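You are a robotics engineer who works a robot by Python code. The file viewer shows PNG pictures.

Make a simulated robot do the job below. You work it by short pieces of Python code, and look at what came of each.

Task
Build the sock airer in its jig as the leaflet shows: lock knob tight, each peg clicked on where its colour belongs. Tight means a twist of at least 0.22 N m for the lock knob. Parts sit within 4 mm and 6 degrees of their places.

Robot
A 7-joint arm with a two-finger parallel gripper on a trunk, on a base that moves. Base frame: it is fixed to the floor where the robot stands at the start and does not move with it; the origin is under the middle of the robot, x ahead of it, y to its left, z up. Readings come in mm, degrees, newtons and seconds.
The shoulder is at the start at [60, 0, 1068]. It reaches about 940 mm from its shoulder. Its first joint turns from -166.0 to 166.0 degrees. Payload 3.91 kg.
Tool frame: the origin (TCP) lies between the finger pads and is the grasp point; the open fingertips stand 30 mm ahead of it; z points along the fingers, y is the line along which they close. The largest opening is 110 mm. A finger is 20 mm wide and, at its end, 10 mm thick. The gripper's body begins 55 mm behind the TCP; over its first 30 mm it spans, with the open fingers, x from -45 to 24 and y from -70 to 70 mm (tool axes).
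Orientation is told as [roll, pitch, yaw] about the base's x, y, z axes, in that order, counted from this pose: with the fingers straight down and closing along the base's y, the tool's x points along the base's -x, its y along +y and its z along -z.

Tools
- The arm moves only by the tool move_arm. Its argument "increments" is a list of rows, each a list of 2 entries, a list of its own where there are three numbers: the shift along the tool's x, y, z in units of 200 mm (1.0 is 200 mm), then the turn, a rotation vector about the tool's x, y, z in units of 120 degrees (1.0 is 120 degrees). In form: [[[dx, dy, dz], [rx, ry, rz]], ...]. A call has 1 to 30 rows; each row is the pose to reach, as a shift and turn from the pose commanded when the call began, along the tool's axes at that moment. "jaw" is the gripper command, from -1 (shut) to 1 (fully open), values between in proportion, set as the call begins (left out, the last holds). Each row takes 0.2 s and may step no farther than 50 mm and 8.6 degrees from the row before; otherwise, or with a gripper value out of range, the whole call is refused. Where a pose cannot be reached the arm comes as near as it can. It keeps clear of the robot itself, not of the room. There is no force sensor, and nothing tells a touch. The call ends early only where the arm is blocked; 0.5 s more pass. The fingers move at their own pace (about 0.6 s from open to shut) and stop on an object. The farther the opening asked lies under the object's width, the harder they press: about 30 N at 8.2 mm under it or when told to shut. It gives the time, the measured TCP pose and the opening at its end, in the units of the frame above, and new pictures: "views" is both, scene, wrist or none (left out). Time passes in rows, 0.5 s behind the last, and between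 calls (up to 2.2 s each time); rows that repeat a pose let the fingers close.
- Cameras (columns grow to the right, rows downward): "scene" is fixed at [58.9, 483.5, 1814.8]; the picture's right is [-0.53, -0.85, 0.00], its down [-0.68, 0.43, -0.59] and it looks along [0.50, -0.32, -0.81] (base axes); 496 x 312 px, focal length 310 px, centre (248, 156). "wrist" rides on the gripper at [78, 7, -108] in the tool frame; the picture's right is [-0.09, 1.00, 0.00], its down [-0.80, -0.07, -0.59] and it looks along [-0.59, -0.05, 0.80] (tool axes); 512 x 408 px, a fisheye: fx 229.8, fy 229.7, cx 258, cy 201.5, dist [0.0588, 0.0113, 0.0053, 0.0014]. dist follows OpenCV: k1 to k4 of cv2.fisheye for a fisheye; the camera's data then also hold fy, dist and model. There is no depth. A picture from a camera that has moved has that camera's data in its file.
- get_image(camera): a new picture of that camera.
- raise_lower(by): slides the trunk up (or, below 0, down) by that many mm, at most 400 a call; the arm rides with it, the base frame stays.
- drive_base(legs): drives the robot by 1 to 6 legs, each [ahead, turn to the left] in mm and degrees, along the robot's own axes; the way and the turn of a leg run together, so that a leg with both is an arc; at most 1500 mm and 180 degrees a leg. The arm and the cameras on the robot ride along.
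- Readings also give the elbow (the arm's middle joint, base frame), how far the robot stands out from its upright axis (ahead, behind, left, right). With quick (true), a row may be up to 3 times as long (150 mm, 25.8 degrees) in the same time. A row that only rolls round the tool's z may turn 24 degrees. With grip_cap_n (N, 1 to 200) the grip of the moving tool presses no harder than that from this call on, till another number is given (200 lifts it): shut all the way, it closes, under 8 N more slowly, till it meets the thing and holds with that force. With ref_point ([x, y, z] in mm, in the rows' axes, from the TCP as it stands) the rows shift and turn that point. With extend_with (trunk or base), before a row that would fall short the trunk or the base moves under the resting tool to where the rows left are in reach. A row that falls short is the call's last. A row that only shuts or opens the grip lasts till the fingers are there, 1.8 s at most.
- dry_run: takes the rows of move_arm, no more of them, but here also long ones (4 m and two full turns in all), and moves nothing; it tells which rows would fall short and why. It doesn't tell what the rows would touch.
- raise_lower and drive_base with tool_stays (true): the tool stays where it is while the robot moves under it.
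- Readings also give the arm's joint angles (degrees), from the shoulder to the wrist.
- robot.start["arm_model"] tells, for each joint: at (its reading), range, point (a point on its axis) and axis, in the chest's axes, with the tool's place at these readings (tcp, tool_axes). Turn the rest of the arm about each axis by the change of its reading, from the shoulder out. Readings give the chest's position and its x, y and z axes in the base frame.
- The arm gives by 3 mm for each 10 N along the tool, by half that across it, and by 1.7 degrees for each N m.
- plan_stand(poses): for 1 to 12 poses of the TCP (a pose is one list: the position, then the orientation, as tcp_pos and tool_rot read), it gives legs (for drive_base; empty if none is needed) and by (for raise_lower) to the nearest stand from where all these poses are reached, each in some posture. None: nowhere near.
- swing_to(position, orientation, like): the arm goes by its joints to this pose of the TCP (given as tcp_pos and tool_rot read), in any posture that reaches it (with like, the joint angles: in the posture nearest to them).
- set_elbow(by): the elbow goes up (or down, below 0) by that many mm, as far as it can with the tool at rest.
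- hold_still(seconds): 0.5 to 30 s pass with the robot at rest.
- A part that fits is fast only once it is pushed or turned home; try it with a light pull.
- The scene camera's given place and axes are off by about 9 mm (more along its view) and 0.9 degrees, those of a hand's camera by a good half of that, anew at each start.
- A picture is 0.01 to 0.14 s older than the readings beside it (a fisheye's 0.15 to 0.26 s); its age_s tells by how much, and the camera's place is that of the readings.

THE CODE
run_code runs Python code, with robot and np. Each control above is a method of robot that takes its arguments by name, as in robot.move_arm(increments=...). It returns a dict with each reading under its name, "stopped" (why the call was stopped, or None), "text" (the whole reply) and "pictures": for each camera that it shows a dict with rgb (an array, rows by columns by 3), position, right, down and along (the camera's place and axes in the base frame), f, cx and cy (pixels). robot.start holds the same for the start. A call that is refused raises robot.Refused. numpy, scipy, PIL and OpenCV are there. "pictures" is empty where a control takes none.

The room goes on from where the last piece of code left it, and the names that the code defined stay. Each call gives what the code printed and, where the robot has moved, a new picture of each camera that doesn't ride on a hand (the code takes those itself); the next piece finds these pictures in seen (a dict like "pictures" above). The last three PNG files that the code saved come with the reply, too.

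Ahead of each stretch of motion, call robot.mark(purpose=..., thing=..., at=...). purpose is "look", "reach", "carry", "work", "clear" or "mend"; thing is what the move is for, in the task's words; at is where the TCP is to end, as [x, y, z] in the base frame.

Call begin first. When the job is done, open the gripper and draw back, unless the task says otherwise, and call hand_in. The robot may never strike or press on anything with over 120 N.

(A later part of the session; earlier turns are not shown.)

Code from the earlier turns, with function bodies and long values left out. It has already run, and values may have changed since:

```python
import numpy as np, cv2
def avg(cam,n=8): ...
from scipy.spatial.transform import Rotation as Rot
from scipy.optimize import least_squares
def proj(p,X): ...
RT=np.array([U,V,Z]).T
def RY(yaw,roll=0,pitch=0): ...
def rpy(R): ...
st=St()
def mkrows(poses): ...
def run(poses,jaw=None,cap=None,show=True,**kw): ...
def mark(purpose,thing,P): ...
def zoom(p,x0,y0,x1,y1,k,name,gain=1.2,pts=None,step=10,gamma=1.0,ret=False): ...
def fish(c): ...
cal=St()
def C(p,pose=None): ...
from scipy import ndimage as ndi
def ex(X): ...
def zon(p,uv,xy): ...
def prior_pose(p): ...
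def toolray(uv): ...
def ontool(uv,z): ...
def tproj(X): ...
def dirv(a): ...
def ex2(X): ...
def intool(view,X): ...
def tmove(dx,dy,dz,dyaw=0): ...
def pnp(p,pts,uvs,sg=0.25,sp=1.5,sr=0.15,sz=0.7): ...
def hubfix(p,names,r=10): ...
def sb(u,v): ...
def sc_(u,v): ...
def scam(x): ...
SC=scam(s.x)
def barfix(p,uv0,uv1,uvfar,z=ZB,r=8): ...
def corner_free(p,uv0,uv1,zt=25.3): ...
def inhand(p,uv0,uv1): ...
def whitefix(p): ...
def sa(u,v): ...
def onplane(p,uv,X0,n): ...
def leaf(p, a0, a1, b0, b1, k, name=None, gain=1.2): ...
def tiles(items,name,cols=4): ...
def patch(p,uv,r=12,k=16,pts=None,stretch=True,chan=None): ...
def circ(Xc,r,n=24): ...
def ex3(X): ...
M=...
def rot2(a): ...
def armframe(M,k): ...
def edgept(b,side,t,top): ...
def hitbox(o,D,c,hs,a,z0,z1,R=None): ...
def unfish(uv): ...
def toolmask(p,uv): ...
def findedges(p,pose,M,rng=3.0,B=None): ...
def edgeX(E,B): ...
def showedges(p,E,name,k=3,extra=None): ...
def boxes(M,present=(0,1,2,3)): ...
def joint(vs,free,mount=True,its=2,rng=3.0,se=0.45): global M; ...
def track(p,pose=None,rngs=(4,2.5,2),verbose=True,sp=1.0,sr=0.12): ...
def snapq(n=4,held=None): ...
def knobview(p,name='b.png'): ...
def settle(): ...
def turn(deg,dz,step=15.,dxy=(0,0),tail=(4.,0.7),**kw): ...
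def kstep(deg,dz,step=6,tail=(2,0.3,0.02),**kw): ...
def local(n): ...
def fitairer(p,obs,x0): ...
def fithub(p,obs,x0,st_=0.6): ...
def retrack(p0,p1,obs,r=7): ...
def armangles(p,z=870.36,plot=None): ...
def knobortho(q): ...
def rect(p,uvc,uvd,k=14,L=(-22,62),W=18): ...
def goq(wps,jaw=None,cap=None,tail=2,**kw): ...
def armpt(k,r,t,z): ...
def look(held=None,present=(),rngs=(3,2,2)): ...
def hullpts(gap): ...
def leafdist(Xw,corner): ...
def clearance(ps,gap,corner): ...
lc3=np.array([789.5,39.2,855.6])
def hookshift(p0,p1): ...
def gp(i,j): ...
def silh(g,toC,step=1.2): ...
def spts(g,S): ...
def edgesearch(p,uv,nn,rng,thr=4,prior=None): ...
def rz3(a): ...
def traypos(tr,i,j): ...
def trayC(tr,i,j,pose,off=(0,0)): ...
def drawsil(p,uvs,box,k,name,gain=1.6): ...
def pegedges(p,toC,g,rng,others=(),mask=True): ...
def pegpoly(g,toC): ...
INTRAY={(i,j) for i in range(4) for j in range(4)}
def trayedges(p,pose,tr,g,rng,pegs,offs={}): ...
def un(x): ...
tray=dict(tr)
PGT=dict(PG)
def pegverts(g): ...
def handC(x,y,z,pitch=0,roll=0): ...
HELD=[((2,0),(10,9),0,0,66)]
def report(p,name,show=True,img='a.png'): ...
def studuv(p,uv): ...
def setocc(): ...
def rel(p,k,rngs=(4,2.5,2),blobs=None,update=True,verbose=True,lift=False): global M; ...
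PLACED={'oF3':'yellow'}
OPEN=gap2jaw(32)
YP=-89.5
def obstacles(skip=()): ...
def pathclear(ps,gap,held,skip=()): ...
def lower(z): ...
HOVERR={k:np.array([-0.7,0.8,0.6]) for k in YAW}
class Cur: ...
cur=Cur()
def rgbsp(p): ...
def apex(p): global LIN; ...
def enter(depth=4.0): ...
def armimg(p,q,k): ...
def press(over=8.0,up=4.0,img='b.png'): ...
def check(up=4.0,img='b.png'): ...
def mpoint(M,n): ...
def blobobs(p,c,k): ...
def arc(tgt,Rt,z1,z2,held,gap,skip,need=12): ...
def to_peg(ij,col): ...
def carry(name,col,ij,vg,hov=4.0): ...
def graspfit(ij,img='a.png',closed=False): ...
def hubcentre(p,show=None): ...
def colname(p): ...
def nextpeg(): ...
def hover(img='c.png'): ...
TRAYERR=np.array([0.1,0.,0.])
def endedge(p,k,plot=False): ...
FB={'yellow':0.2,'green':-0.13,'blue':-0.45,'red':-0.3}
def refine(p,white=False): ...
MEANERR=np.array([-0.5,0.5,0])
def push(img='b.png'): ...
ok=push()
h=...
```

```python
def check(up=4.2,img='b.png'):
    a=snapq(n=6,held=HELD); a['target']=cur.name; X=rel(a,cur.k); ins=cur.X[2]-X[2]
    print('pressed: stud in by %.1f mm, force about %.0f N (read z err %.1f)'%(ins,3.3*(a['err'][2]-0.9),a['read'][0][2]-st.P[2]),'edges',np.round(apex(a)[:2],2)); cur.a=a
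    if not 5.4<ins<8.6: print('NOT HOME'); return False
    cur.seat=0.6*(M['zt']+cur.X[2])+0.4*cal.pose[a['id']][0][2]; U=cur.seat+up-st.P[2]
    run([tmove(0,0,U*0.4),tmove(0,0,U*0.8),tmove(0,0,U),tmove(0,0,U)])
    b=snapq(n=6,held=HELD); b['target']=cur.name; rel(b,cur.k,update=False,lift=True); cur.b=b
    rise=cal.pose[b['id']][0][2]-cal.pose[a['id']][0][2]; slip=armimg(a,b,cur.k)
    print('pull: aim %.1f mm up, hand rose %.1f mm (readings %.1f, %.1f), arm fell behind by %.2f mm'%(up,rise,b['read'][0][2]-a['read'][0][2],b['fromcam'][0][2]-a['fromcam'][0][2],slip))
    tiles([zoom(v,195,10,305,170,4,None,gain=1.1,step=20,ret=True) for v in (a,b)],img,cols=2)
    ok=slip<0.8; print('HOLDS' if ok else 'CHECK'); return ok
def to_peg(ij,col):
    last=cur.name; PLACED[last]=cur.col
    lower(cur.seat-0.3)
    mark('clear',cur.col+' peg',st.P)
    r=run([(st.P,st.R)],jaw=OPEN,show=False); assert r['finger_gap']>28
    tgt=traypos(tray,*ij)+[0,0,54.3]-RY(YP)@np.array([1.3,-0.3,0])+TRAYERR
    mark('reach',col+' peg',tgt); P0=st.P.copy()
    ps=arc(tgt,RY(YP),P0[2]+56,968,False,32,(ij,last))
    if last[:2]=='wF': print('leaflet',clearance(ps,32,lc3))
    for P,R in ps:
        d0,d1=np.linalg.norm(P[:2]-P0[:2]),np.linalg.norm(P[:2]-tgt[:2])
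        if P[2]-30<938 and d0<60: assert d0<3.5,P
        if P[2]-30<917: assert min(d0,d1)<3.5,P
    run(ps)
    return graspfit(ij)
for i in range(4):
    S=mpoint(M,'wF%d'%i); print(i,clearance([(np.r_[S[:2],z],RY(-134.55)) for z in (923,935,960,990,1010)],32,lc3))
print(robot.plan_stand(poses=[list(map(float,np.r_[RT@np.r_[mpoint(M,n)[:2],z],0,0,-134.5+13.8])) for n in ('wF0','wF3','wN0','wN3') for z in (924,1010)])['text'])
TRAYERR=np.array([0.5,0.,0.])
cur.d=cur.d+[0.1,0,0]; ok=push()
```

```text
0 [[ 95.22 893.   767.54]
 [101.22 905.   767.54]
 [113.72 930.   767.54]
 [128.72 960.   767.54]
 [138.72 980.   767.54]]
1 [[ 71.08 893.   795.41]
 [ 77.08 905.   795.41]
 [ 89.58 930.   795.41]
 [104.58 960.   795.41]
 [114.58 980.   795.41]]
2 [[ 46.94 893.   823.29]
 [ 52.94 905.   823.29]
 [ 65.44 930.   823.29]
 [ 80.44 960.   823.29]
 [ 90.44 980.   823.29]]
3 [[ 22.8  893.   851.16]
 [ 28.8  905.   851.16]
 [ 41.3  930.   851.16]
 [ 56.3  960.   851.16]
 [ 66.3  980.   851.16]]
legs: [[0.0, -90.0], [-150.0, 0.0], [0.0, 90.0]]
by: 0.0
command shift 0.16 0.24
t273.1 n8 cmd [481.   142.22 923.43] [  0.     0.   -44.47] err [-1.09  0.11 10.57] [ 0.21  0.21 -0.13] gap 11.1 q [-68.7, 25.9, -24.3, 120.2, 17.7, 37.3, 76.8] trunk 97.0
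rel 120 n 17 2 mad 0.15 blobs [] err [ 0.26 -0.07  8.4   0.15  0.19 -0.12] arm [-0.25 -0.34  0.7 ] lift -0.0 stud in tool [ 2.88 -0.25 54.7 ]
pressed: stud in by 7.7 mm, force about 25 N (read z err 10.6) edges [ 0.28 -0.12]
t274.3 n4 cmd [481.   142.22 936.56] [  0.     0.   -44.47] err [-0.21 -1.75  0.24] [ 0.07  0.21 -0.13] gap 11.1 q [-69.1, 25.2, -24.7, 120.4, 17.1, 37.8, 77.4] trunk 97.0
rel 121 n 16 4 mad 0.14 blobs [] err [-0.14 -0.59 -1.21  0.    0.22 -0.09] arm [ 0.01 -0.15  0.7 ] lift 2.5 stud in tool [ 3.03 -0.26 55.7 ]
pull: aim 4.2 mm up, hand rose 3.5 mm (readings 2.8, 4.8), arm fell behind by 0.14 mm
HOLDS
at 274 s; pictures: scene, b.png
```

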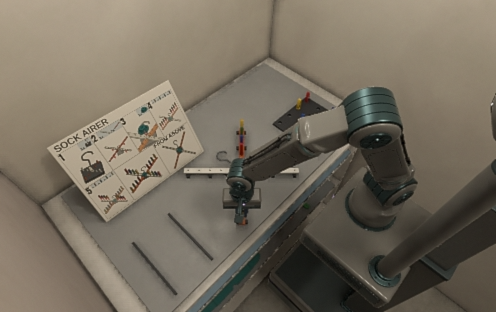

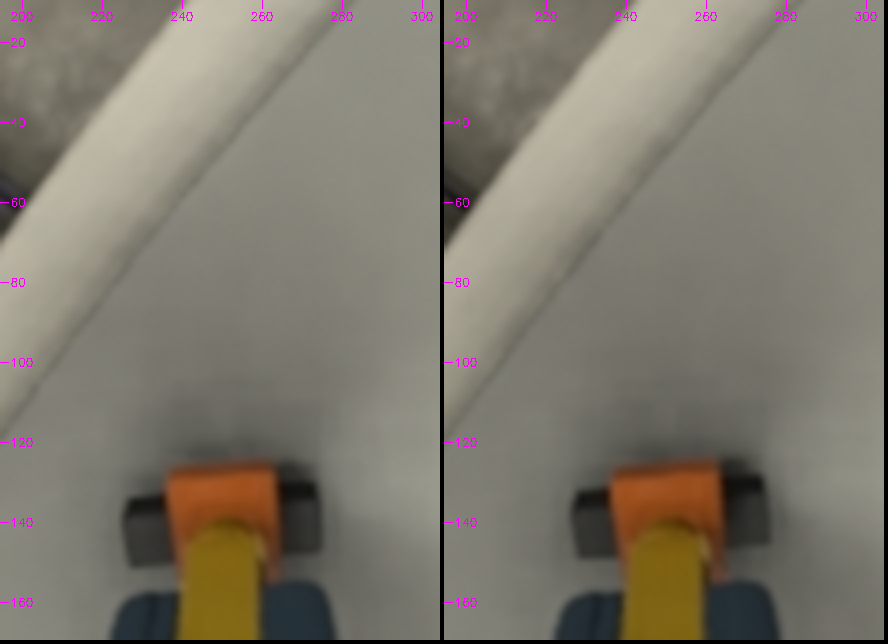

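```python
for n in ('wF0','wF3','wN0','wN1','wN2','wN3'):
    for yaw in (-134.5,45.5):
        print(n,yaw,[(z,robot.plan_stand(poses=[list(map(float,np.r_[RT@np.r_[mpoint(M,n)[:2],z],0,0,yaw+13.8]))])['text'].replace('\n',' ')) for z in (923,960,990,1010)])
```

```text
wF0 -134.5 [(923, 'legs: [] by: 0.0'), (960, 'legs: [] by: 0.0'), (990, 'legs: [] by: 0.0'), (1010, 'legs: [] by: 0.0')]
wF0 45.5 [(923, 'legs: [] by: 0.0'), (960, 'legs: [] by: 0.0'), (990, 'legs: [] by: 0.0'), (1010, 'legs: [] by: 0.0')]
wF3 -134.5 [(923, 'legs: [[0.0, -90.0], [-150.0, 0.0], [0.0, 90.0]] by: 0.0'), (960, 'legs: [[0.0, -90.0], [-150.0, 0.0], [0.0, 90.0]] by: 0.0'), (990, 'legs: [[0.0, -90.0], [-150.0, 0.0], [0.0, 90.0]] by: 0.0'), (1010, 'legs: [[0.0, -90.0], [-225.0, 0.0], [0.0, 90.0]] by: 0.0')]
wF3 45.5 [(923, 'legs: [[0.0, -90.0], [-150.0, 0.0], [0.0, 90.0]] by: 0.0'), (960, 'legs: [[0.0, -90.0], [-150.0, 0.0], [0.0, 90.0]] by: 0.0'), (990, 'legs: [[0.0, -90.0], [-150.0, 0.0], [0.0, 90.0]] by: 0.0'), (1010, 'legs: [[0.0, -90.0], [-225.0, 0.0], [0.0, 90.0]] by: 0.0')]
wN0 -134.5 [(923, 'legs: [] by: 0.0'), (960, 'legs: [] by: 0.0'), (990, 'legs: [] by: 0.0'), (1010, 'legs: [] by: 0.0')]
wN0 45.5 [(923, 'legs: [] by: 0.0'), (960, 'legs: [] by: 0.0'), (990, 'legs: [] by: 0.0'), (1010, 'legs: [] by: 0.0')]
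wN1 -134.5 [(923, 'legs: [] by: 0.0'), (960, 'legs: [] by: 0.0'), (990, 'legs: [] by: 0.0'), (1010, 'legs: [] by: 0.0')]
wN1 45.5 [(923, 'legs: [] by: 0.0'), (960, 'legs: [] by: 0.0'), (990, 'legs: [] by: 0.0'), (1010, 'legs: [] by: 0.0')]
wN2 -134.5 [(923, 'legs: [] by: 0.0'), (960, 'legs: [] by: 0.0'), (990, 'legs: [] by: 0.0'), (1010, 'legs: [] by: 0.0')]
wN2 45.5 [(923, 'legs: [] by: 0.0'), (960, 'legs: [] by: 0.0'), (990, 'legs: [] by: 0.0'), (1010, 'legs: [] by: 0.0')]
wN3 -134.5 [(923, 'legs: [] by: 0.0'), (960, 'legs: [] by: 0.0'), (990, 'legs: [] by: 0.0'), (1010, 'legs: [] by: 0.0')]
wN3 45.5 [(923, 'legs: [] by: 0.0'), (960, 'legs: [] by: 0.0'), (990, 'legs: [] by: 0.0'), (1010, 'legs: [] by: 0.0')]
at 274 s; pictures: scene
```

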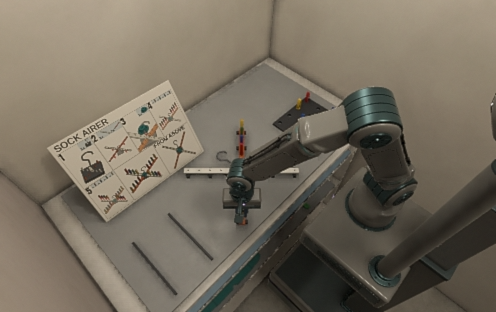

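```python
for n in ('wF2','wF3'):
  for yaw in (-134.5,45.5):
    S=mpoint(M,n)[:2]; R_=RY(yaw); Rm=RY(-89.5 if yaw<0 else 0)
    ps=[(st.P+[0,0,70],st.R),(np.array([620,-100,1010.]),Rm),(np.r_[S-[30,60],1010],R_)]+[(np.r_[S,z],R_) for z in (1010,1000,985,960,945,933,922)]
    print(n,yaw,robot.dry_run(increments=mkrows(ps))['text'])
print([ (np.round(l[0]),np.round(rpy(l[1])),l[4]) for l in st.log if l[0][0]>715 and l[0][1]>100][:12])
```

```text
wF2 -134.5 every row is in reach
wF2 45.5 every row is in reach
wF3 -134.5 every row is in reach
wF3 45.5 every row is in reach
[(array([741., 129., 894.]), array([   0.,    0., -135.]), [-52.2, 57.6, -40.4, 76.2, 39.0, 60.4, 140.4]), (array([742., 128., 894.]), array([   0.,    0., -135.]), [-51.9, 57.7, -40.4, 75.9, 39.0, 60.5, 140.4]), (array([742., 128., 894.]), array([   0.,    0., -135.]), [-51.9, 57.6, -40.4, 76.0, 39.0, 60.5, 140.3])]
at 274 s; pictures: scene
```

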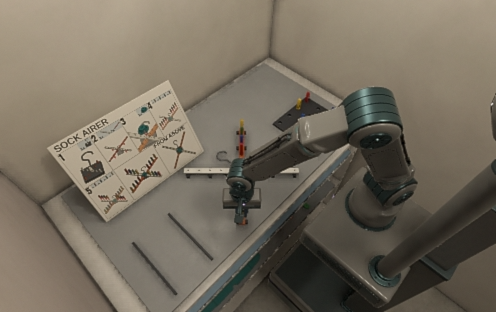

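```python
for n in ('wF2','wF3'):
  for yaw in (-134.55,45.45):
    S=mpoint(M,n); print(n,yaw,clearance([(np.r_[S[:2],z],RY(yaw)) for z in (932,945,985)],32,lc3)[:,0])
s=dict(SC); s['rgb']=avg('scene',8)['rgb']
pts=[proj(s,np.array([789.5+h_/1.732,v,855.6+h_])) for v in (39.2,150,250,460) for h_ in (0,100,200,260)]
zoom(s,30,70,320,240,5,'a.png',step=20,pts=pts)
```

```text
wF2 -134.55 [51.44 57.94 77.94]
wF2 45.45 [53.51 60.01 80.01]
wF3 -134.55 [27.3 33.8 53.8]
wF3 45.45 [29.37 35.87 55.87]
at 274 s; pictures: a.png
```

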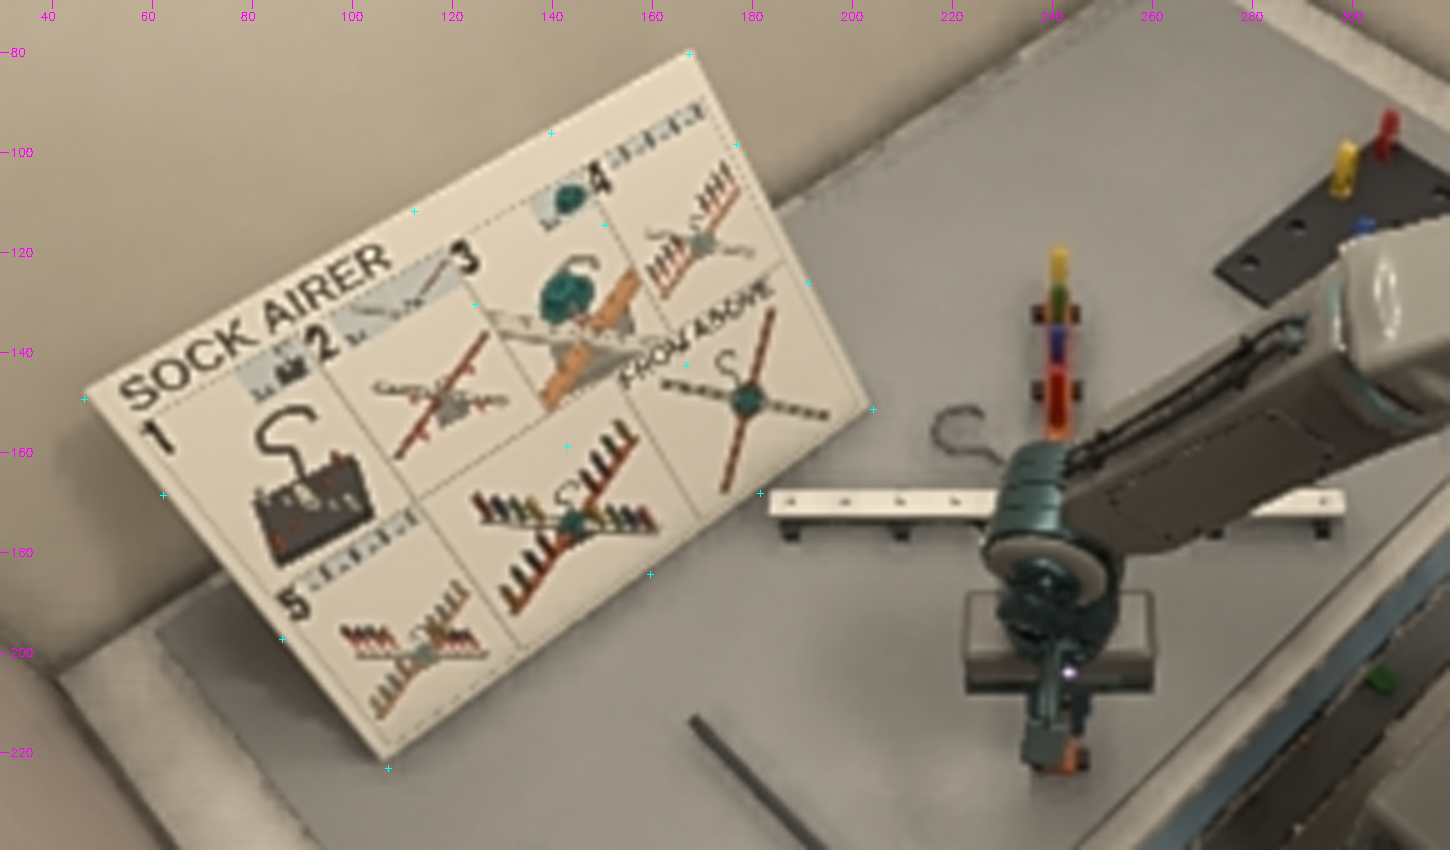

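```python
_clearance=clearance
def clearance(ps,gap,corner): return _clearance(ps,gap,corner)[:,0].min().round(1)
HOVERR['wF']=np.array([-0.4,0.4,-0.2])
h=nextpeg(); refine(h,white=True)
zoom(h,0,0,512,260,3,'b.png',gain=1.1,step=50)
```

```text
>>> wF0 yellow (0, 2)
t274.9 n2 cmd [481.   142.22 932.06] [  0.     0.   -44.47] err [-1.09  0.11  1.04] [ 0.14  0.14 -0.13] gap 11.1 q [-68.9, 25.7, -24.4, 120.4, 17.4, 37.4, 77.1] trunk 97.0
arc add 0 clear (np.float64(19.9), 'oN2') rows 22
t280.1 n22 cmd [ 681.48 -405.5   912.7 ] [  0.    0.  -89.5] err [-0.75  1.26 -0.8 ] [ 0.2  0.1 -0.1] gap 32.1 q [-1.1, 44.3, -37.9, 97.9, 34.1, 50.0, 37.9] trunk 97.0
grasp view 122 pegs 8 n 84 mad 0.21 err [ 0.01 -0.17  1.09] off [-0.16 -0.22] peg in tool [ 1.06 -0.94 55.39] rgb [116.  93.  10.]
t280.7 n1 cmd [ 681.48 -405.5   912.7 ] [  0.    0.  -89.5] err [-0.58  1.11 -0.8 ] [ 0.1  0.1 -0.1] gap 11.3 q [-1.1, 44.3, -37.9, 97.9, 34.1, 50.0, 37.9] trunk 97.0
grasp view 123 pegs 8 n 16 mad 0.17 err [ 0.37  0.26 -0.64] off [-0.06  0.17] peg in tool [ 1.   -1.25 53.66] rgb [105.  84.   8.]
arc add 24 clear (np.float64(12.0), 'oF0') rows 20
leaflet 106.3
t285.0 n20 cmd [668.51  58.02 943.9 ] [   0.      0.   -134.21] err [0.68 0.96 0.6 ] [0.21 0.07 0.01] gap 11.3 q [-59.7, 43.3, -47.7, 99.6, 38.7, 54.9, 130.5] trunk 97.0
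rel 124 n 55 76 mad 0.11 blobs [ 0.2  0.3 -0.5 -0.2] err [ 0.01 -0.03  0.42  0.29  0.05 -0.03] arm [-0.82 -0.3   0.45] lift -0.0 stud in tool [ 1.76  0.61 67.19]
foot edge -0.54 top edge 0.01 px; stud from foot [0.26 0.91 4.62]
in-hand refine [-0.15 -0.03] stud from foot [0.41 0.91 4.66]
at 285 s; pictures: scene, a.png, c.png, b.png
```

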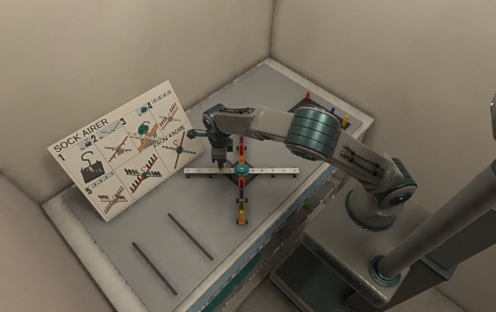

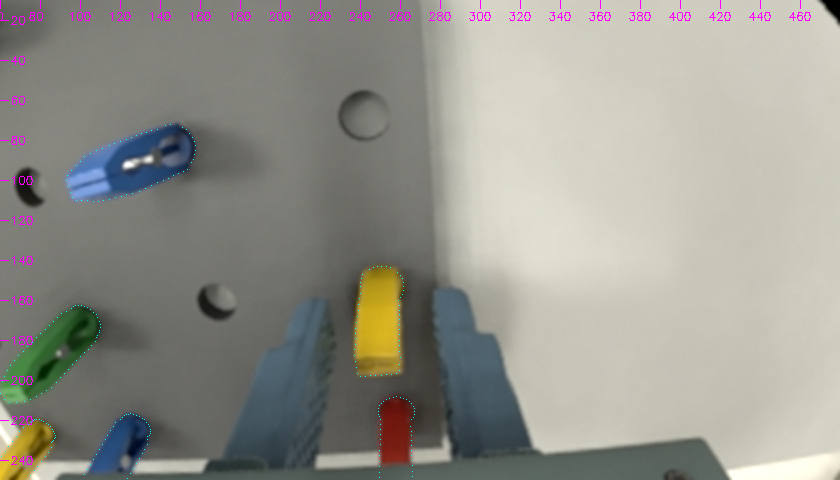

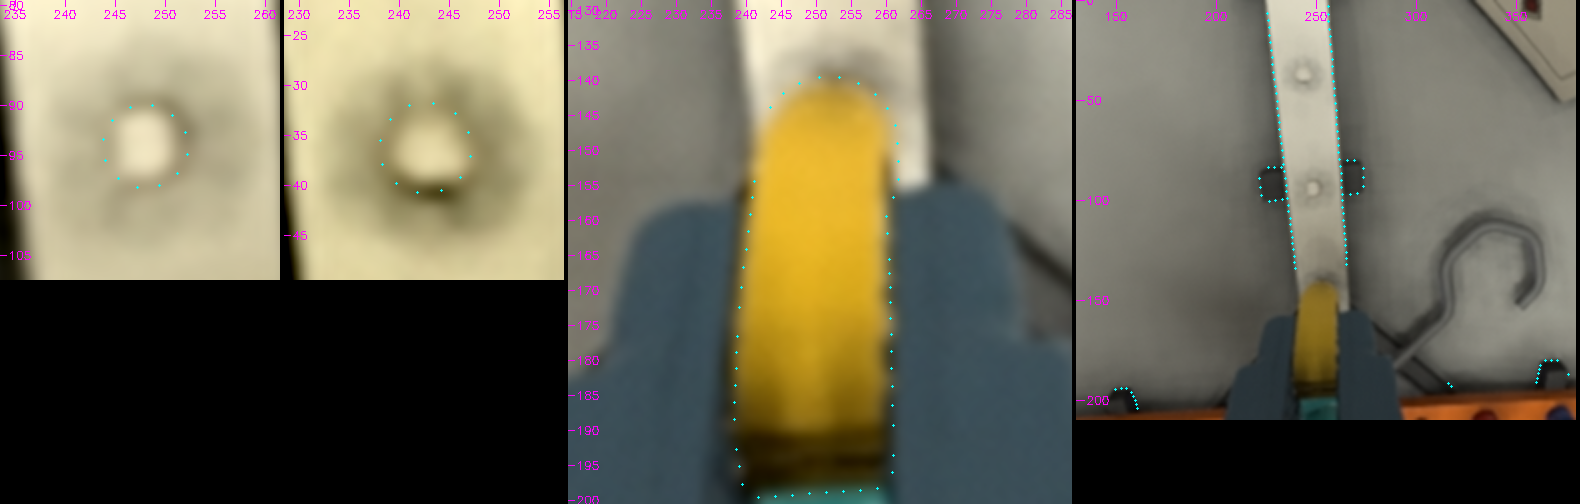

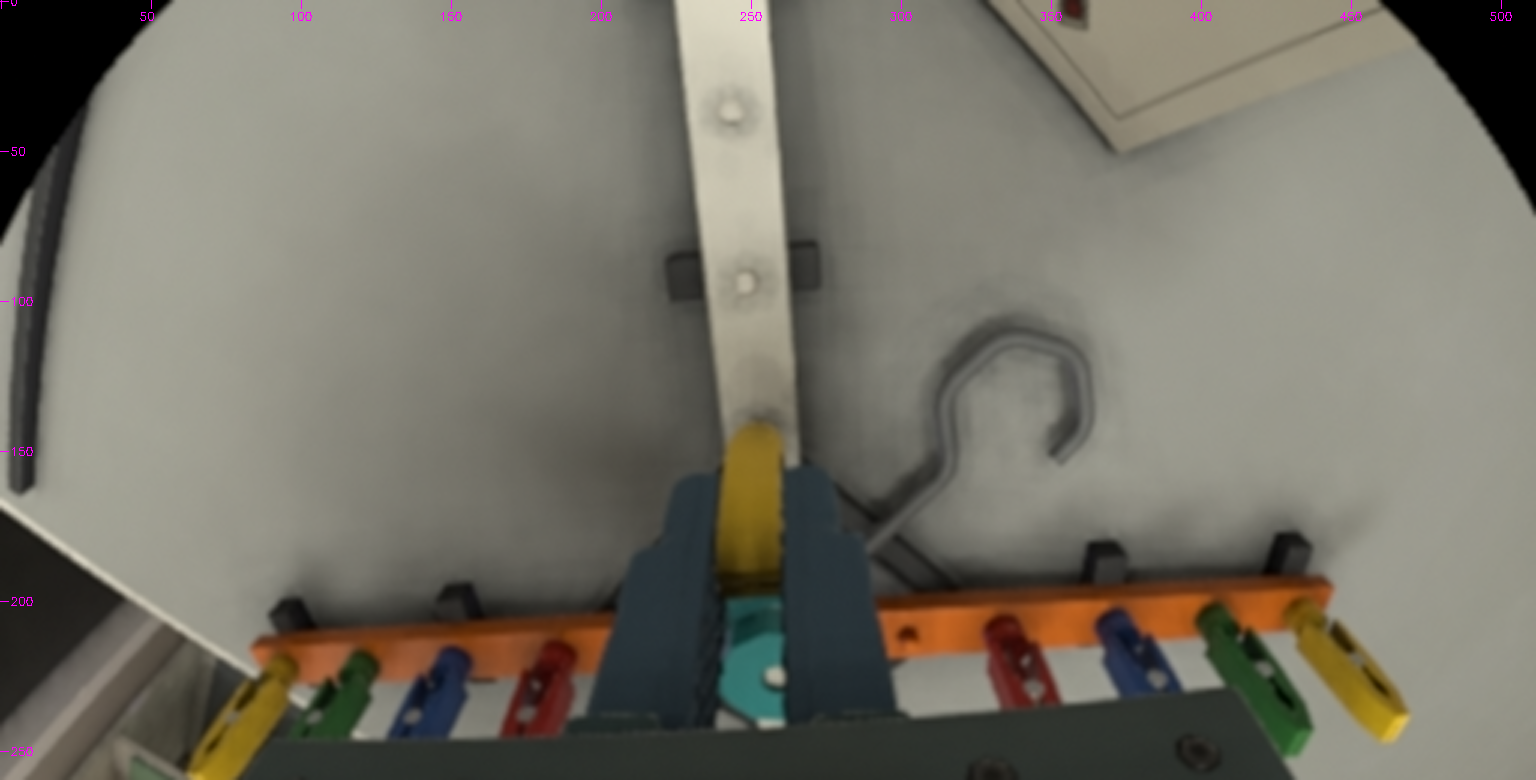

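```python
MEANERR=np.array([-0.2,0.2,0]); TRAYERR=np.array([0.3,0.,0.])
ok=push()
if ok:
    HOVERR['wF']=np.array([-0.2,0.2,0.2]); h=nextpeg(); refine(h,white=True); print('end',endedge(h,0,True))
```

```text
command shift 0.4 1.1
t286.6 n8 cmd [669.57  57.55 923.59] [   0.      0.   -134.21] err [-1.79 -0.08  8.81] [ 0.22 -0.21  0.01] gap 11.3 q [-59.1, 44.4, -46.8, 99.9, 39.5, 53.4, 129.9] trunk 97.0
rel 125 n 53 71 mad 0.13 blobs [-0.  0.  0. -0.] err [-0.32  0.25  9.34  0.22 -0.24  0.01] arm [-0.84 -0.4   0.38] lift -0.0 stud in tool [ 1.2  -0.26 55.8 ]
pressed: stud in by 6.7 mm, force about 28 N (read z err 8.8) edges [-0.13  0.08]
t287.7 n4 cmd [669.57  57.55 937.11] [   0.      0.   -134.21] err [-0.02  0.41 -1.31] [-0.07  0.07  0.01] gap 11.3 q [-60.1, 44.5, -48.3, 99.7, 39.9, 54.7, 129.6] trunk 97.0
rel 126 n 55 71 mad 0.09 blobs [ 0.2 -0.1 -0.1  0. ] err [-0.12  0.55 -2.08 -0.13  0.03 -0.02] arm [-0.78 -0.41  0.34] lift 1.8 stud in tool [ 1.23 -0.29 56.05]
pull: aim 4.2 mm up, hand rose 2.1 mm (readings 3.4, 5.3), arm fell behind by -0.19 mm
HOLDS
>>> wF1 green (2, 2)
t288.3 n2 cmd [669.57  57.55 932.61] [   0.      0.   -134.21] err [-0.26 -0.14  0.99] [-0.14 -0.    0.01] gap 11.3 q [-60.0, 44.8, -48.1, 99.8, 40.1, 54.2, 129.5] trunk 97.0
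arc add 0 clear (np.float64(21.9), 'oF0') rows 20
leaflet 108.2
t293.4 n20 cmd [ 550.74 -406.54  912.7 ] [  0.    0.  -89.5] err [-0.74  0.42  0.5 ] [0.1 0.  0. ] gap 32.1 q [1.4, 31.8, -38.8, 121.5, 33.1, 37.4, 26.3] trunk 97.0
grasp view 127 pegs 5 n 86 mad 0.30 err [ 0.11 -0.89 -0.5 ] off [-0.51 -0.1 ] peg in tool [ 2.07 -1.47 53.79] rgb [25. 59. 24.]
t293.9 n1 cmd [ 550.74 -406.54  912.7 ] [  0.    0.  -89.5] err [ 0.62 -0.32 -0.1 ] [0.1 0.  0. ] gap 11.2 q [1.4, 31.9, -38.8, 121.3, 33.0, 37.4, 26.4] trunk 97.0
grasp view 128 pegs 6 n 18 mad 0.28 err [ 0.19 -0.96 -0.67] off [0.08 0.13] peg in tool [ 2.3  -0.78 53.64] rgb [24. 58. 24.]
arc add 28 clear (np.float64(13.0), 'wF0') rows 22
leaflet 81.3
t298.6 n22 cmd [696.81  84.91 943.47] [   0.      0.   -134.55] err [-0.77  0.42 -0.77] [-0.07 -0.07 -0.05] gap 11.2 q [-57.2, 47.1, -45.4, 91.0, 37.8, 58.1, 134.9] trunk 97.0
rel 129 n 65 68 mad 0.11 blobs [-0.3  0.3  0.7 -0.2] err [-0.53  0.97 -0.03 -0.03 -0.1   0.04] arm [-0.74 -0.4   0.5 ] lift -0.0 stud in tool [ 2.54  0.26 66.31]
foot edge -0.50 top edge 0.33 px; stud from foot [-0.26  0.56  3.77]
in-hand refine [-0.17 -0.21] stud from foot [-0.09  0.56  3.99]
[187. 187. 187. 188. 188. 189. 190. 191. 192. 187. 169. 135. 102.  87.  88.  92.  94.  96.  98.  99. 100. 102. 103. 104. 106. 107.]
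end 209.00103913605287
at 299 s; pictures: scene, b.png, a.png, c.png
```

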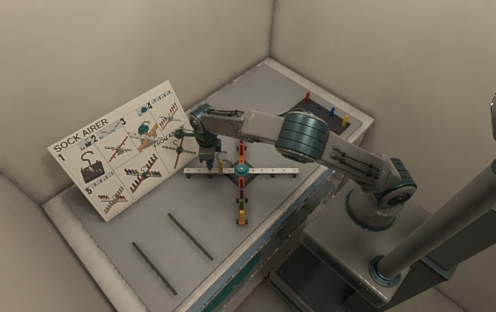

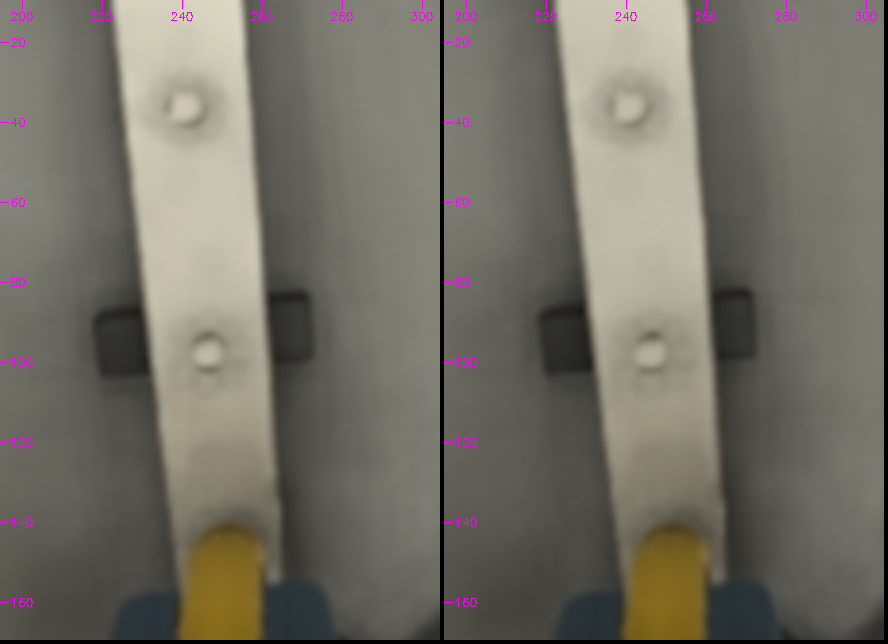

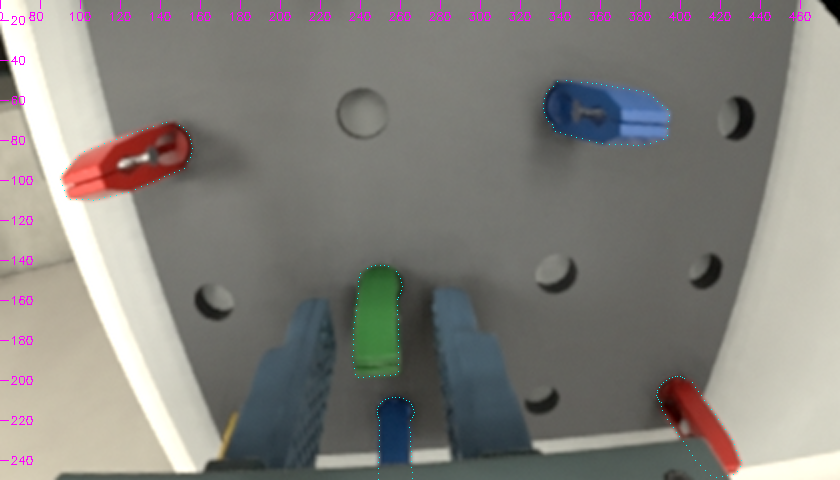

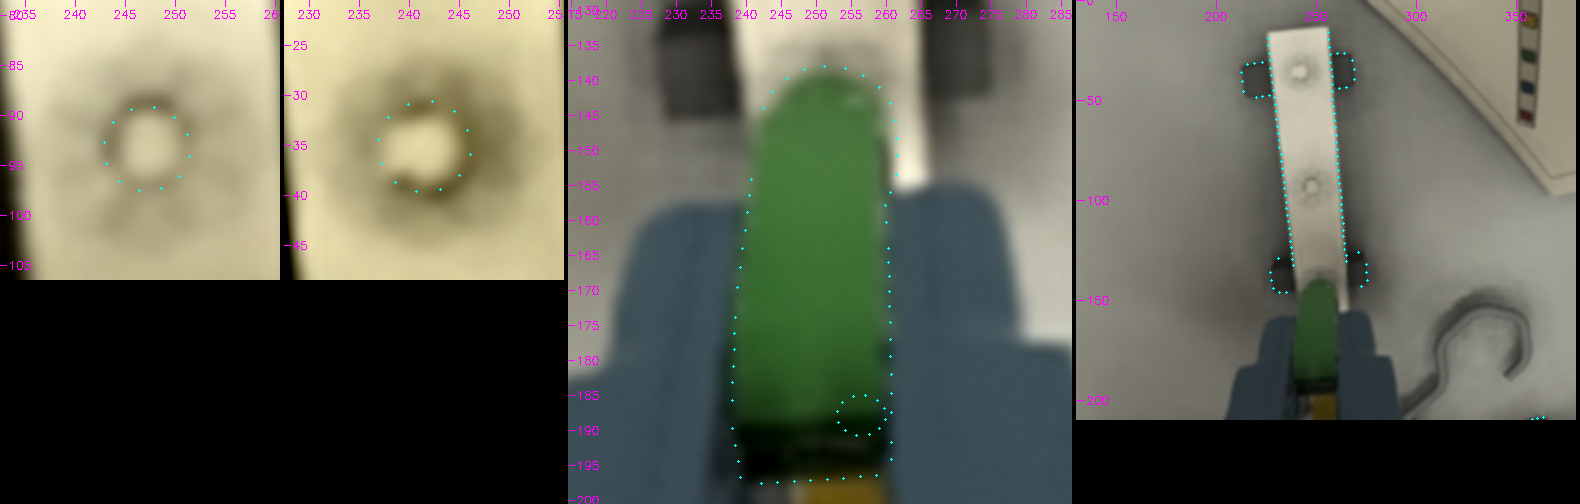

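```python
def rimedges(p,pose,rng):
    a=np.arange(24)*np.pi/12; L=np.c_[PGT['rb']*np.cos(a),PGT['rb']*np.sin(a),0*a+0.15]; out=[]
    polys=[pegpoly(PGT,trayC(tray,*k,pose)) for k in INTRAY]
    for k in [(i,j) for i in range(4) for j in range(4) if (i,j) not in INTRAY]:
        f=trayC(tray,*k,pose); uv=fish(f(L)); c=uv.mean(0)
        if not(70<c[0]<450 and 15<c[1]<235): continue
        nn=fish(f(L*1.05))-uv; tg=np.roll(uv,-1,0)-np.roll(uv,1,0); n2=np.c_[tg[:,1],-tg[:,0]]; n2*=np.sign((n2*nn).sum(1))[:,None]; nn=n2/np.linalg.norm(n2,axis=1)[:,None]
        far=((f(L)-f(L*0))@(f(L*0)[0]/np.linalg.norm(f(L*0)[0])))>0.5     # the far half shows the dark wall
        e,gm=edgesearch(p,uv,nn,min(rng,2.5),thr=5); ok=np.isfinite(e)&far&~toolmask(p,uv[:,None]+np.array([-3,0,3])[None,:,None]*nn[:,None]).any(1)
        for poly in polys: ok&=np.array([cv2.pointPolygonTest(poly,(float(u),float(v)),True)<-3 for u,v in uv])
        if ok.sum()>3: out.append((k,L[ok],uv[ok]+e[ok,None]*nn[ok],nn[ok]))
    return out
def graspfit(ij,img='a.png',closed=False,p=None,rims=True):
    p=p or snapq(n=4); pri=prior_pose(p); x=np.zeros(8)
    def un(x): return (pri[0]+x[:3],Rot.from_rotvec(np.radians(x[3:6])).as_matrix()@pri[1]),{ij:x[6:8]}
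    for it,rng in enumerate((4,2.5,1.5)):
        pose,offs=un(x); E=trayedges(p,pose,tray,PGT,rng,INTRAY,offs); Rm=rimedges(p,pose,rng) if rims and it>0 else []
        if closed:
            S,uv,nn=pegedges(p,trayC(tray,*ij,pose,offs[ij]),PGT,rng,mask=False); m=(np.abs(nn[:,1])>0.8)&(np.abs(uv[:,0]-251)<7); E[ij]=(S[m],uv[m],nn[m])
        def f(x):
            pose,offs=un(x)
            return np.concatenate([((fish(trayC(tray,*k,pose,offs.get(k,(0,0)))(spts(PGT,S)))-uv)*nn).sum(1)/(0.5 if k==ij else 1.0) for k,(S,uv,nn) in E.items()]+[((fish(trayC(tray,*k,pose)(L))-uv)*nn).sum(1)/0.7 for k,L,uv,nn in Rm]+[x[:3]/np.array([1.5,1.5,0.7]),x[3:6]/0.1,x[6:]/0.4])
        s=least_squares(f,x,loss='soft_l1'); x=s.x
    pose,offs=un(x); cal.pose[p['id']]=pose; X=(traypos(tray,*ij)+np.r_[offs[ij],0]-pose[0])@pose[1]
    p['peg']=X
    print('grasp view',p['id'],'pegs',len(E),'rims',len(Rm),'mad %.2f'%np.median(np.abs(s.fun[:-8])),'err',pose[0]-p['cmd'][0],'off',offs[ij],'peg in tool',X,colname(p))
    if img: drawsil(p,[silh(PGT,trayC(tray,*k,pose,offs.get(k,(0,0))),step=2.5)[1] for k in E]+[r[2] for r in Rm],(60,10,480,250),2,img)
    return p
INTRAY.add((2,2)); graspfit((2,2),p=cur.vc,closed=True,img=None); INTRAY.discard((2,2))
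MEANERR=np.array([-0.3,0.4,0]); TRAYERR=np.array([0.1,0.,0.])
ok=push()
if ok:
    HOVERR['wF']=np.array([-0.3,0.4,0.2]); h=nextpeg(); refine(h,white=True); print('end',endedge(h,0,True))
```

```text
grasp view 128 pegs 6 rims 6 mad 0.29 err [ 0.17 -0.94 -0.35] off [ 0.09 -0.05] peg in tool [ 2.16 -0.82 53.95] green
command shift 0.06 0.22
t300.3 n8 cmd [697.01  84.8  923.38] [   0.      0.   -134.55] err [-1.23  0.29 10.42] [ 0.22 -0.35  0.15] gap 11.2 q [-56.7, 47.9, -44.6, 91.3, 38.6, 56.8, 134.3] trunk 97.0
rel 130 n 54 66 mad 0.10 blobs [-0.6  0.2 -0.2 -0.1] err [-0.39  0.63  9.58  0.14 -0.33  0.08] arm [-0.61 -0.61  0.72] lift -0.0 stud in tool [ 2.57 -0.15 55.84]
pressed: stud in by 6.5 mm, force about 29 N (read z err 10.4) edges [-0.11 -0.13]
t301.2 n4 cmd [697.01  84.8  937.  ] [   0.      0.   -134.55] err [-1.19  0.9  -1.5 ] [-0.21  0.07  0.05] gap 11.2 q [-56.9, 47.8, -44.8, 90.9, 37.9, 57.7, 134.8] trunk 97.0
rel 131 n 58 66 mad 0.11 blobs [-0.8  0.1 -0.2 -0.1] err [ 0.19  0.57 -3.03 -0.14 -0.02  0.02] arm [-0.7  -0.81  0.65] lift 0.4 stud in tool [ 2.55 -0.2  56.43]
pull: aim 4.2 mm up, hand rose 1.0 mm (readings 1.7, 3.1), arm fell behind by -0.12 mm
HOLDS
>>> wF2 blue (1, 1)
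t301.8 n2 cmd [697.01  84.8  932.5 ] [   0.      0.   -134.55] err [0.44 0.4  1.2 ] [0.   0.   0.15] gap 11.2 q [-56.7, 47.9, -44.6, 91.1, 38.2, 57.2, 134.5] trunk 97.0
arc add 0 clear (np.float64(18.7), 'oF1') rows 19
leaflet 84.1
t306.8 n19 cmd [ 615.33 -345.86  912.7 ] [  0.    0.  -89.5] err [-0.45  0.11 -0.3 ] [0.1 0.  0.3] gap 32.1 q [-7.1, 34.3, -36.8, 115.9, 31.9, 40.0, 39.0] trunk 97.0
grasp view 132 pegs 3 rims 7 mad 0.31 err [-0.27 -0.2   0.12] off [-0.07 -0.26] peg in tool [ 1.11 -0.15 54.42] blue
t307.6 n1 cmd [ 615.33 -345.86  912.7 ] [  0.    0.  -89.5] err [-0.45  0.11 -0.5 ] [0.1 0.  0.3] gap 10.8 q [-7.1, 34.3, -36.8, 115.9, 31.9, 40.0, 39.0] trunk 97.0
grasp view 133 pegs 3 rims 7 mad 0.25 err [-0.31 -0.11 -0.86] off [ 0.   -0.22] peg in tool [ 1.01 -0.06 53.44] blue
arc add 24 clear (np.float64(12.0), 'oF1') rows 21
leaflet 55.5
t312.3 n21 cmd [726.4  113.98 943.28] [   0.      0.   -134.65] err [-0.63 -1.97 -0.98] [ 0.07 -0.07 -0.05] gap 10.8 q [-54.1, 51.4, -42.9, 80.8, 37.0, 62.1, 139.2] trunk 97.0
rel 134 n 14 34 mad 0.09 blobs [-0.1  0. ] err [ 1.1   0.87 -0.74  0.1  -0.09  0.03] arm [-0.51 -1.03  0.84] lift 0.0 stud in tool [ 0.15 -0.16 65.4 ]
foot edge -0.70 top edge 0.23 px; stud from foot [-1.36  0.14  3.06]
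in-hand refine [-0.22 -0.15] stud from foot [-1.15  0.14  3.21]
[165. 166. 167. 168. 168. 168. 168. 168. 168. 166. 158. 141. 115.  91.  73.  66.  64.  66.  70.  75.  79.  82.  84.  85.  86.  86.]
end 209.15761762499238
at 312 s; pictures: scene, b.png, a.png, c.png
```

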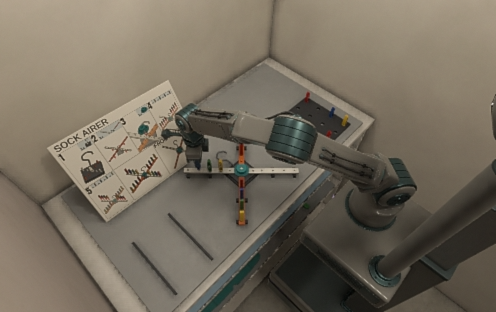

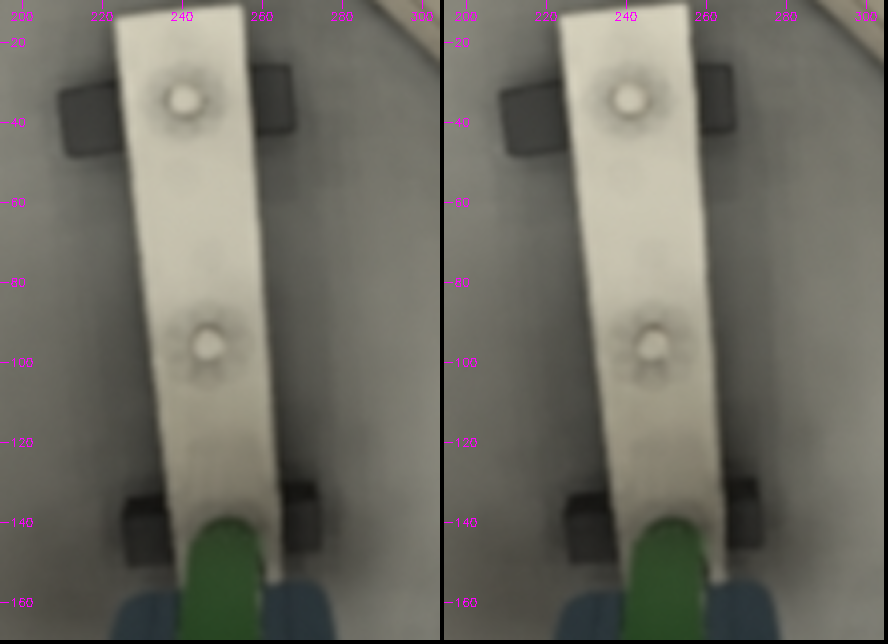

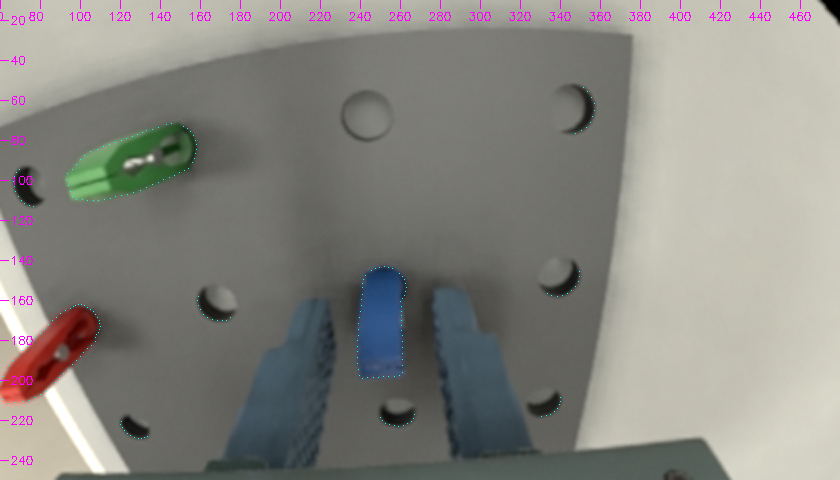

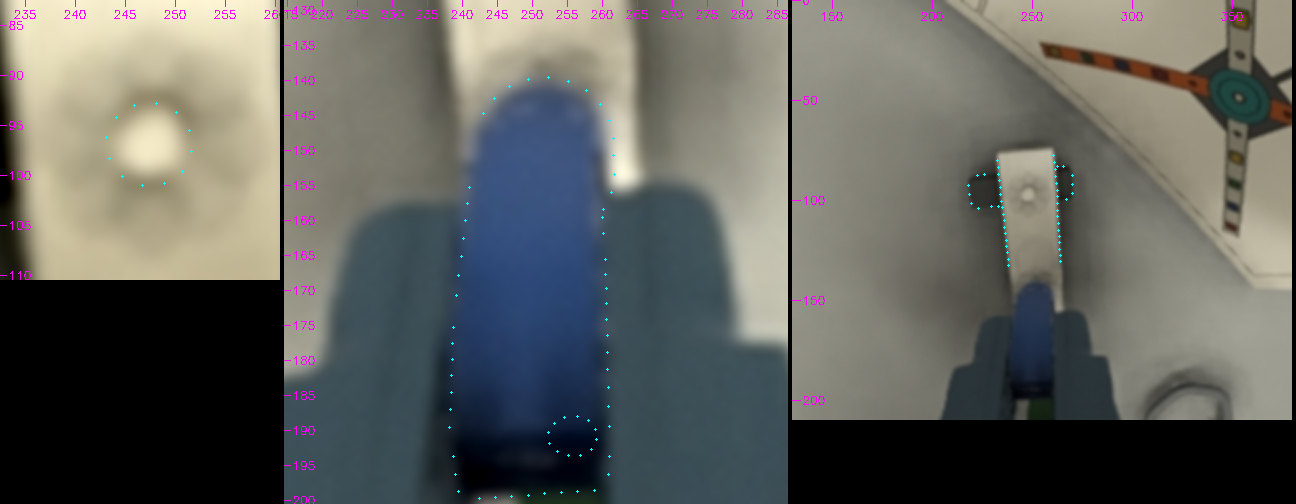

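```python
def armoff(k,r): return M['do%d'%k]+(r-32.5)*np.tan(np.radians(M['da%d'%k]))
def check(up=4.2,img='b.png'):
    global M
    a=snapq(n=6,held=HELD); a['target']=cur.name; X=rel(a,cur.k); ins=cur.X[2]-X[2]; k=cur.k
    print('pressed: stud in by %.1f mm, force about %.0f N (read z err %.1f)'%(ins,3.3*(a['err'][2]-0.9),a['read'][0][2]-st.P[2]),'edges',np.round(apex(a)[:2],2)); cur.a=a
    if not 5.4<ins<8.6: print('NOT HOME'); return False
    cur.seat=0.6*(M['zt']+cur.X[2])+0.4*cal.pose[a['id']][0][2]; U=cur.seat+up-st.P[2]
    r=M['s0']+M['ds']*int(cur.name[2]); s=-armoff(k,r); s=float(np.clip(s,-3,3)) if abs(s)>0.9 and r>100 else 0.
    dy=np.degrees(s/r); sh=np.r_[dirv(M['a']+90*k+90)*s,0]; print('arm off line by %.1f mm, easing back %.1f'%(armoff(k,r),s))
    run([(st.P+[0,0,U*u]+sh*w,rz3(dy*w)@st.R) for u,w in ((0.4,0),(0.8,0.2),(1,0.75),(1,1),(1,1))[:5 if s else 4]])
    M=dict(M); M['da%d'%k]+=dy; M['do%d'%k]+=s*32.5/r
    b=snapq(n=6,held=HELD); b['target']=cur.name; rel(b,cur.k,update=True,lift=True); cur.b=b
    rise=cal.pose[b['id']][0][2]-cal.pose[a['id']][0][2]; slip=armimg(a,b,cur.k)
    print('pull: aim %.1f mm up, hand rose %.1f mm (readings %.1f, %.1f), arm fell behind by %.2f mm; arm off line at the outer stud %.1f'%(up,rise,b['read'][0][2]-a['read'][0][2],b['fromcam'][0][2]-a['fromcam'][0][2],slip,armoff(k,194)))
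    tiles([zoom(v,195,10,305,170,4,None,gain=1.1,step=20,ret=True) for v in (a,b)],img,cols=2)
    ok=slip<0.8; print('HOLDS' if ok else 'CHECK'); return ok
MEANERR=np.array([0.1,0.5,0])
ok=push()
```

```text
command shift -0.57 0.42
t313.9 n8 cmd [726.29 113.28 923.26] [   0.      0.   -134.65] err [-0.67 -0.62  9.34] [ 0.28 -0.28  0.15] gap 10.8 q [-53.7, 52.1, -42.2, 81.4, 37.6, 60.6, 138.6] trunk 97.0
rel 135 n 15 33 mad 0.12 blobs [-0.2 -0. ] err [ 0.03 -0.25  8.1   0.29 -0.27  0.11] arm [-0.64 -1.13  0.63] lift -0.0 stud in tool [ 1.84 -0.24 54.23]
pressed: stud in by 8.0 mm, force about 24 N (read z err 9.3) edges [ 0.1  -0.23]
arm off line by -3.0 mm, easing back 3.0
t315.0 n5 cmd [724.15 115.39 936.28] [   0.      0.   -133.54] err [-0.55 -1.3  -1.18] [-0.14 -0.   -0.26] gap 10.8 q [-54.8, 52.0, -43.5, 81.3, 37.8, 61.8, 137.9] trunk 97.0
rel 136 n 14 34 mad 0.11 blobs [-0.3  0. ] err [ 0.33 -0.18 -2.92 -0.12 -0.07 -0.17] arm [ 0.05 -0.23  0.41] lift 1.7 stud in tool [ 1.8  -0.13 54.52]
pull: aim 4.2 mm up, hand rose 2.0 mm (readings 2.5, 2.2), arm fell behind by -0.01 mm; arm off line at the outer stud -0.6
HOLDS
at 315 s; pictures: scene, b.png
```

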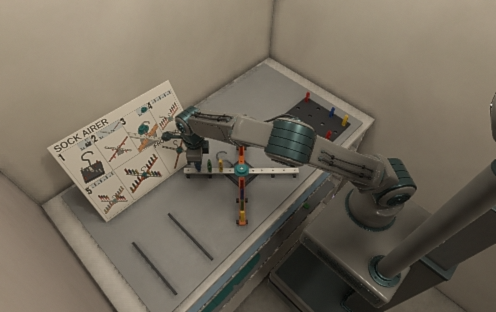

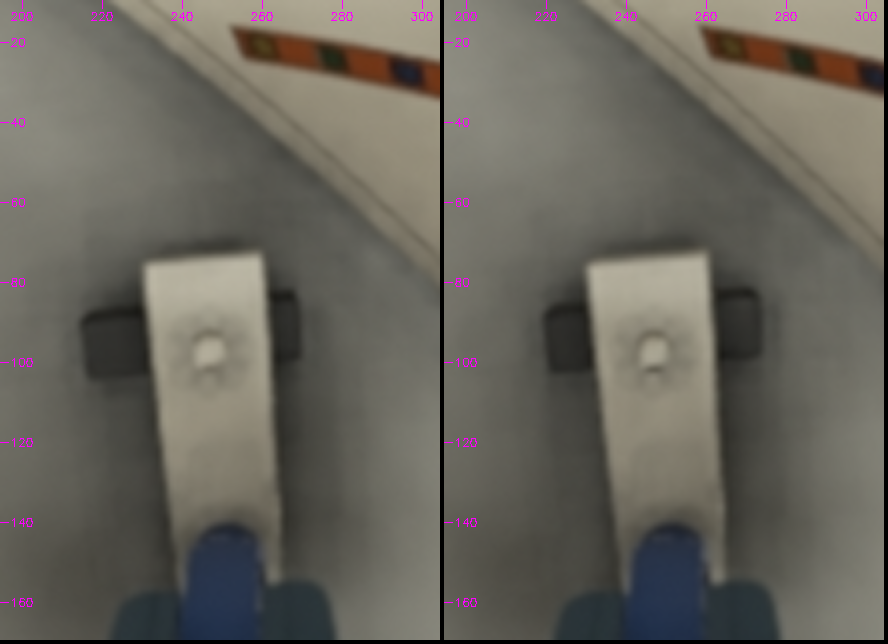

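```python
HOVERR['wF']=np.array([0.3,0.4,-0.2])
h=nextpeg(); refine(h,white=True); print('end',endedge(h,0,True))
```

```text
>>> wF3 red (0, 3)
t315.8 n2 cmd [724.15 115.39 931.78] [   0.      0.   -133.54] err [ 0.44 -0.2   0.22] [-0.14 -0.14 -0.26] gap 10.8 q [-54.9, 52.2, -43.4, 81.4, 37.9, 61.4, 138.0] trunk 97.0
arc add 0 clear (np.float64(18.0), 'oF2') rows 22
leaflet 61.4
t321.0 n22 cmd [ 681.56 -465.66  912.7 ] [  0.    0.  -89.5] err [-1.57 -1.94 -0.1 ] [ 0.1 -0.1 -0. ] gap 32.2 q [8.4, 46.4, -34.0, 91.2, 31.1, 52.0, 35.7] trunk 97.0
grasp view 137 pegs 3 rims 3 mad 0.26 err [-0.12 -0.84  1.07] off [-0.34 -0.17] peg in tool [ 1.8  -0.84 55.37] red
t321.6 n1 cmd [ 681.56 -465.66  912.7 ] [  0.    0.  -89.5] err [-1.57 -1.94 -0.3 ] [ 0.1 -0.1 -0. ] gap 10.9 q [8.5, 46.5, -34.0, 91.2, 31.1, 52.0, 35.7] trunk 97.0
grasp view 138 pegs 3 rims 3 mad 0.21 err [-0.2  -0.95 -0.24] off [-0.02 -0.25] peg in tool [ 1.85 -0.49 54.07] red
arc add 28 clear (np.float64(13.8), 'wF2') rows 24
leaflet 33.9
t326.7 n24 cmd [752.09 142.53 944.3 ] [   0.      0.   -134.46] err [-0.26  0.97 -0.7 ] [-0.21 -0.07  0.27] gap 10.9 q [-51.5, 55.9, -41.5, 69.9, 36.4, 67.0, 143.2] trunk 97.0
rel 139 n 12 6 mad 0.14 blobs [] err [-0.69  0.83 -0.37 -0.11 -0.02  0.22] arm [0.38 0.01 0.41] lift 0.0 stud in tool [ 2.81 -0.4  66.79]
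foot edge -0.17 top edge 0.42 px; stud from foot [ 0.46 -0.1   3.83]
in-hand refine [-0.09 -0.28] stud from foot [ 0.56 -0.1   4.11]
[111. 111. 112. 112. 112. 112. 112. 113. 113. 112. 108.  99.  89.  82.  77.  71.  63.  53.  46.  42.  41.  42.  44.  47.  50.  53.]
end 209.18800970179132
at 327 s; pictures: scene, a.png, c.png
```

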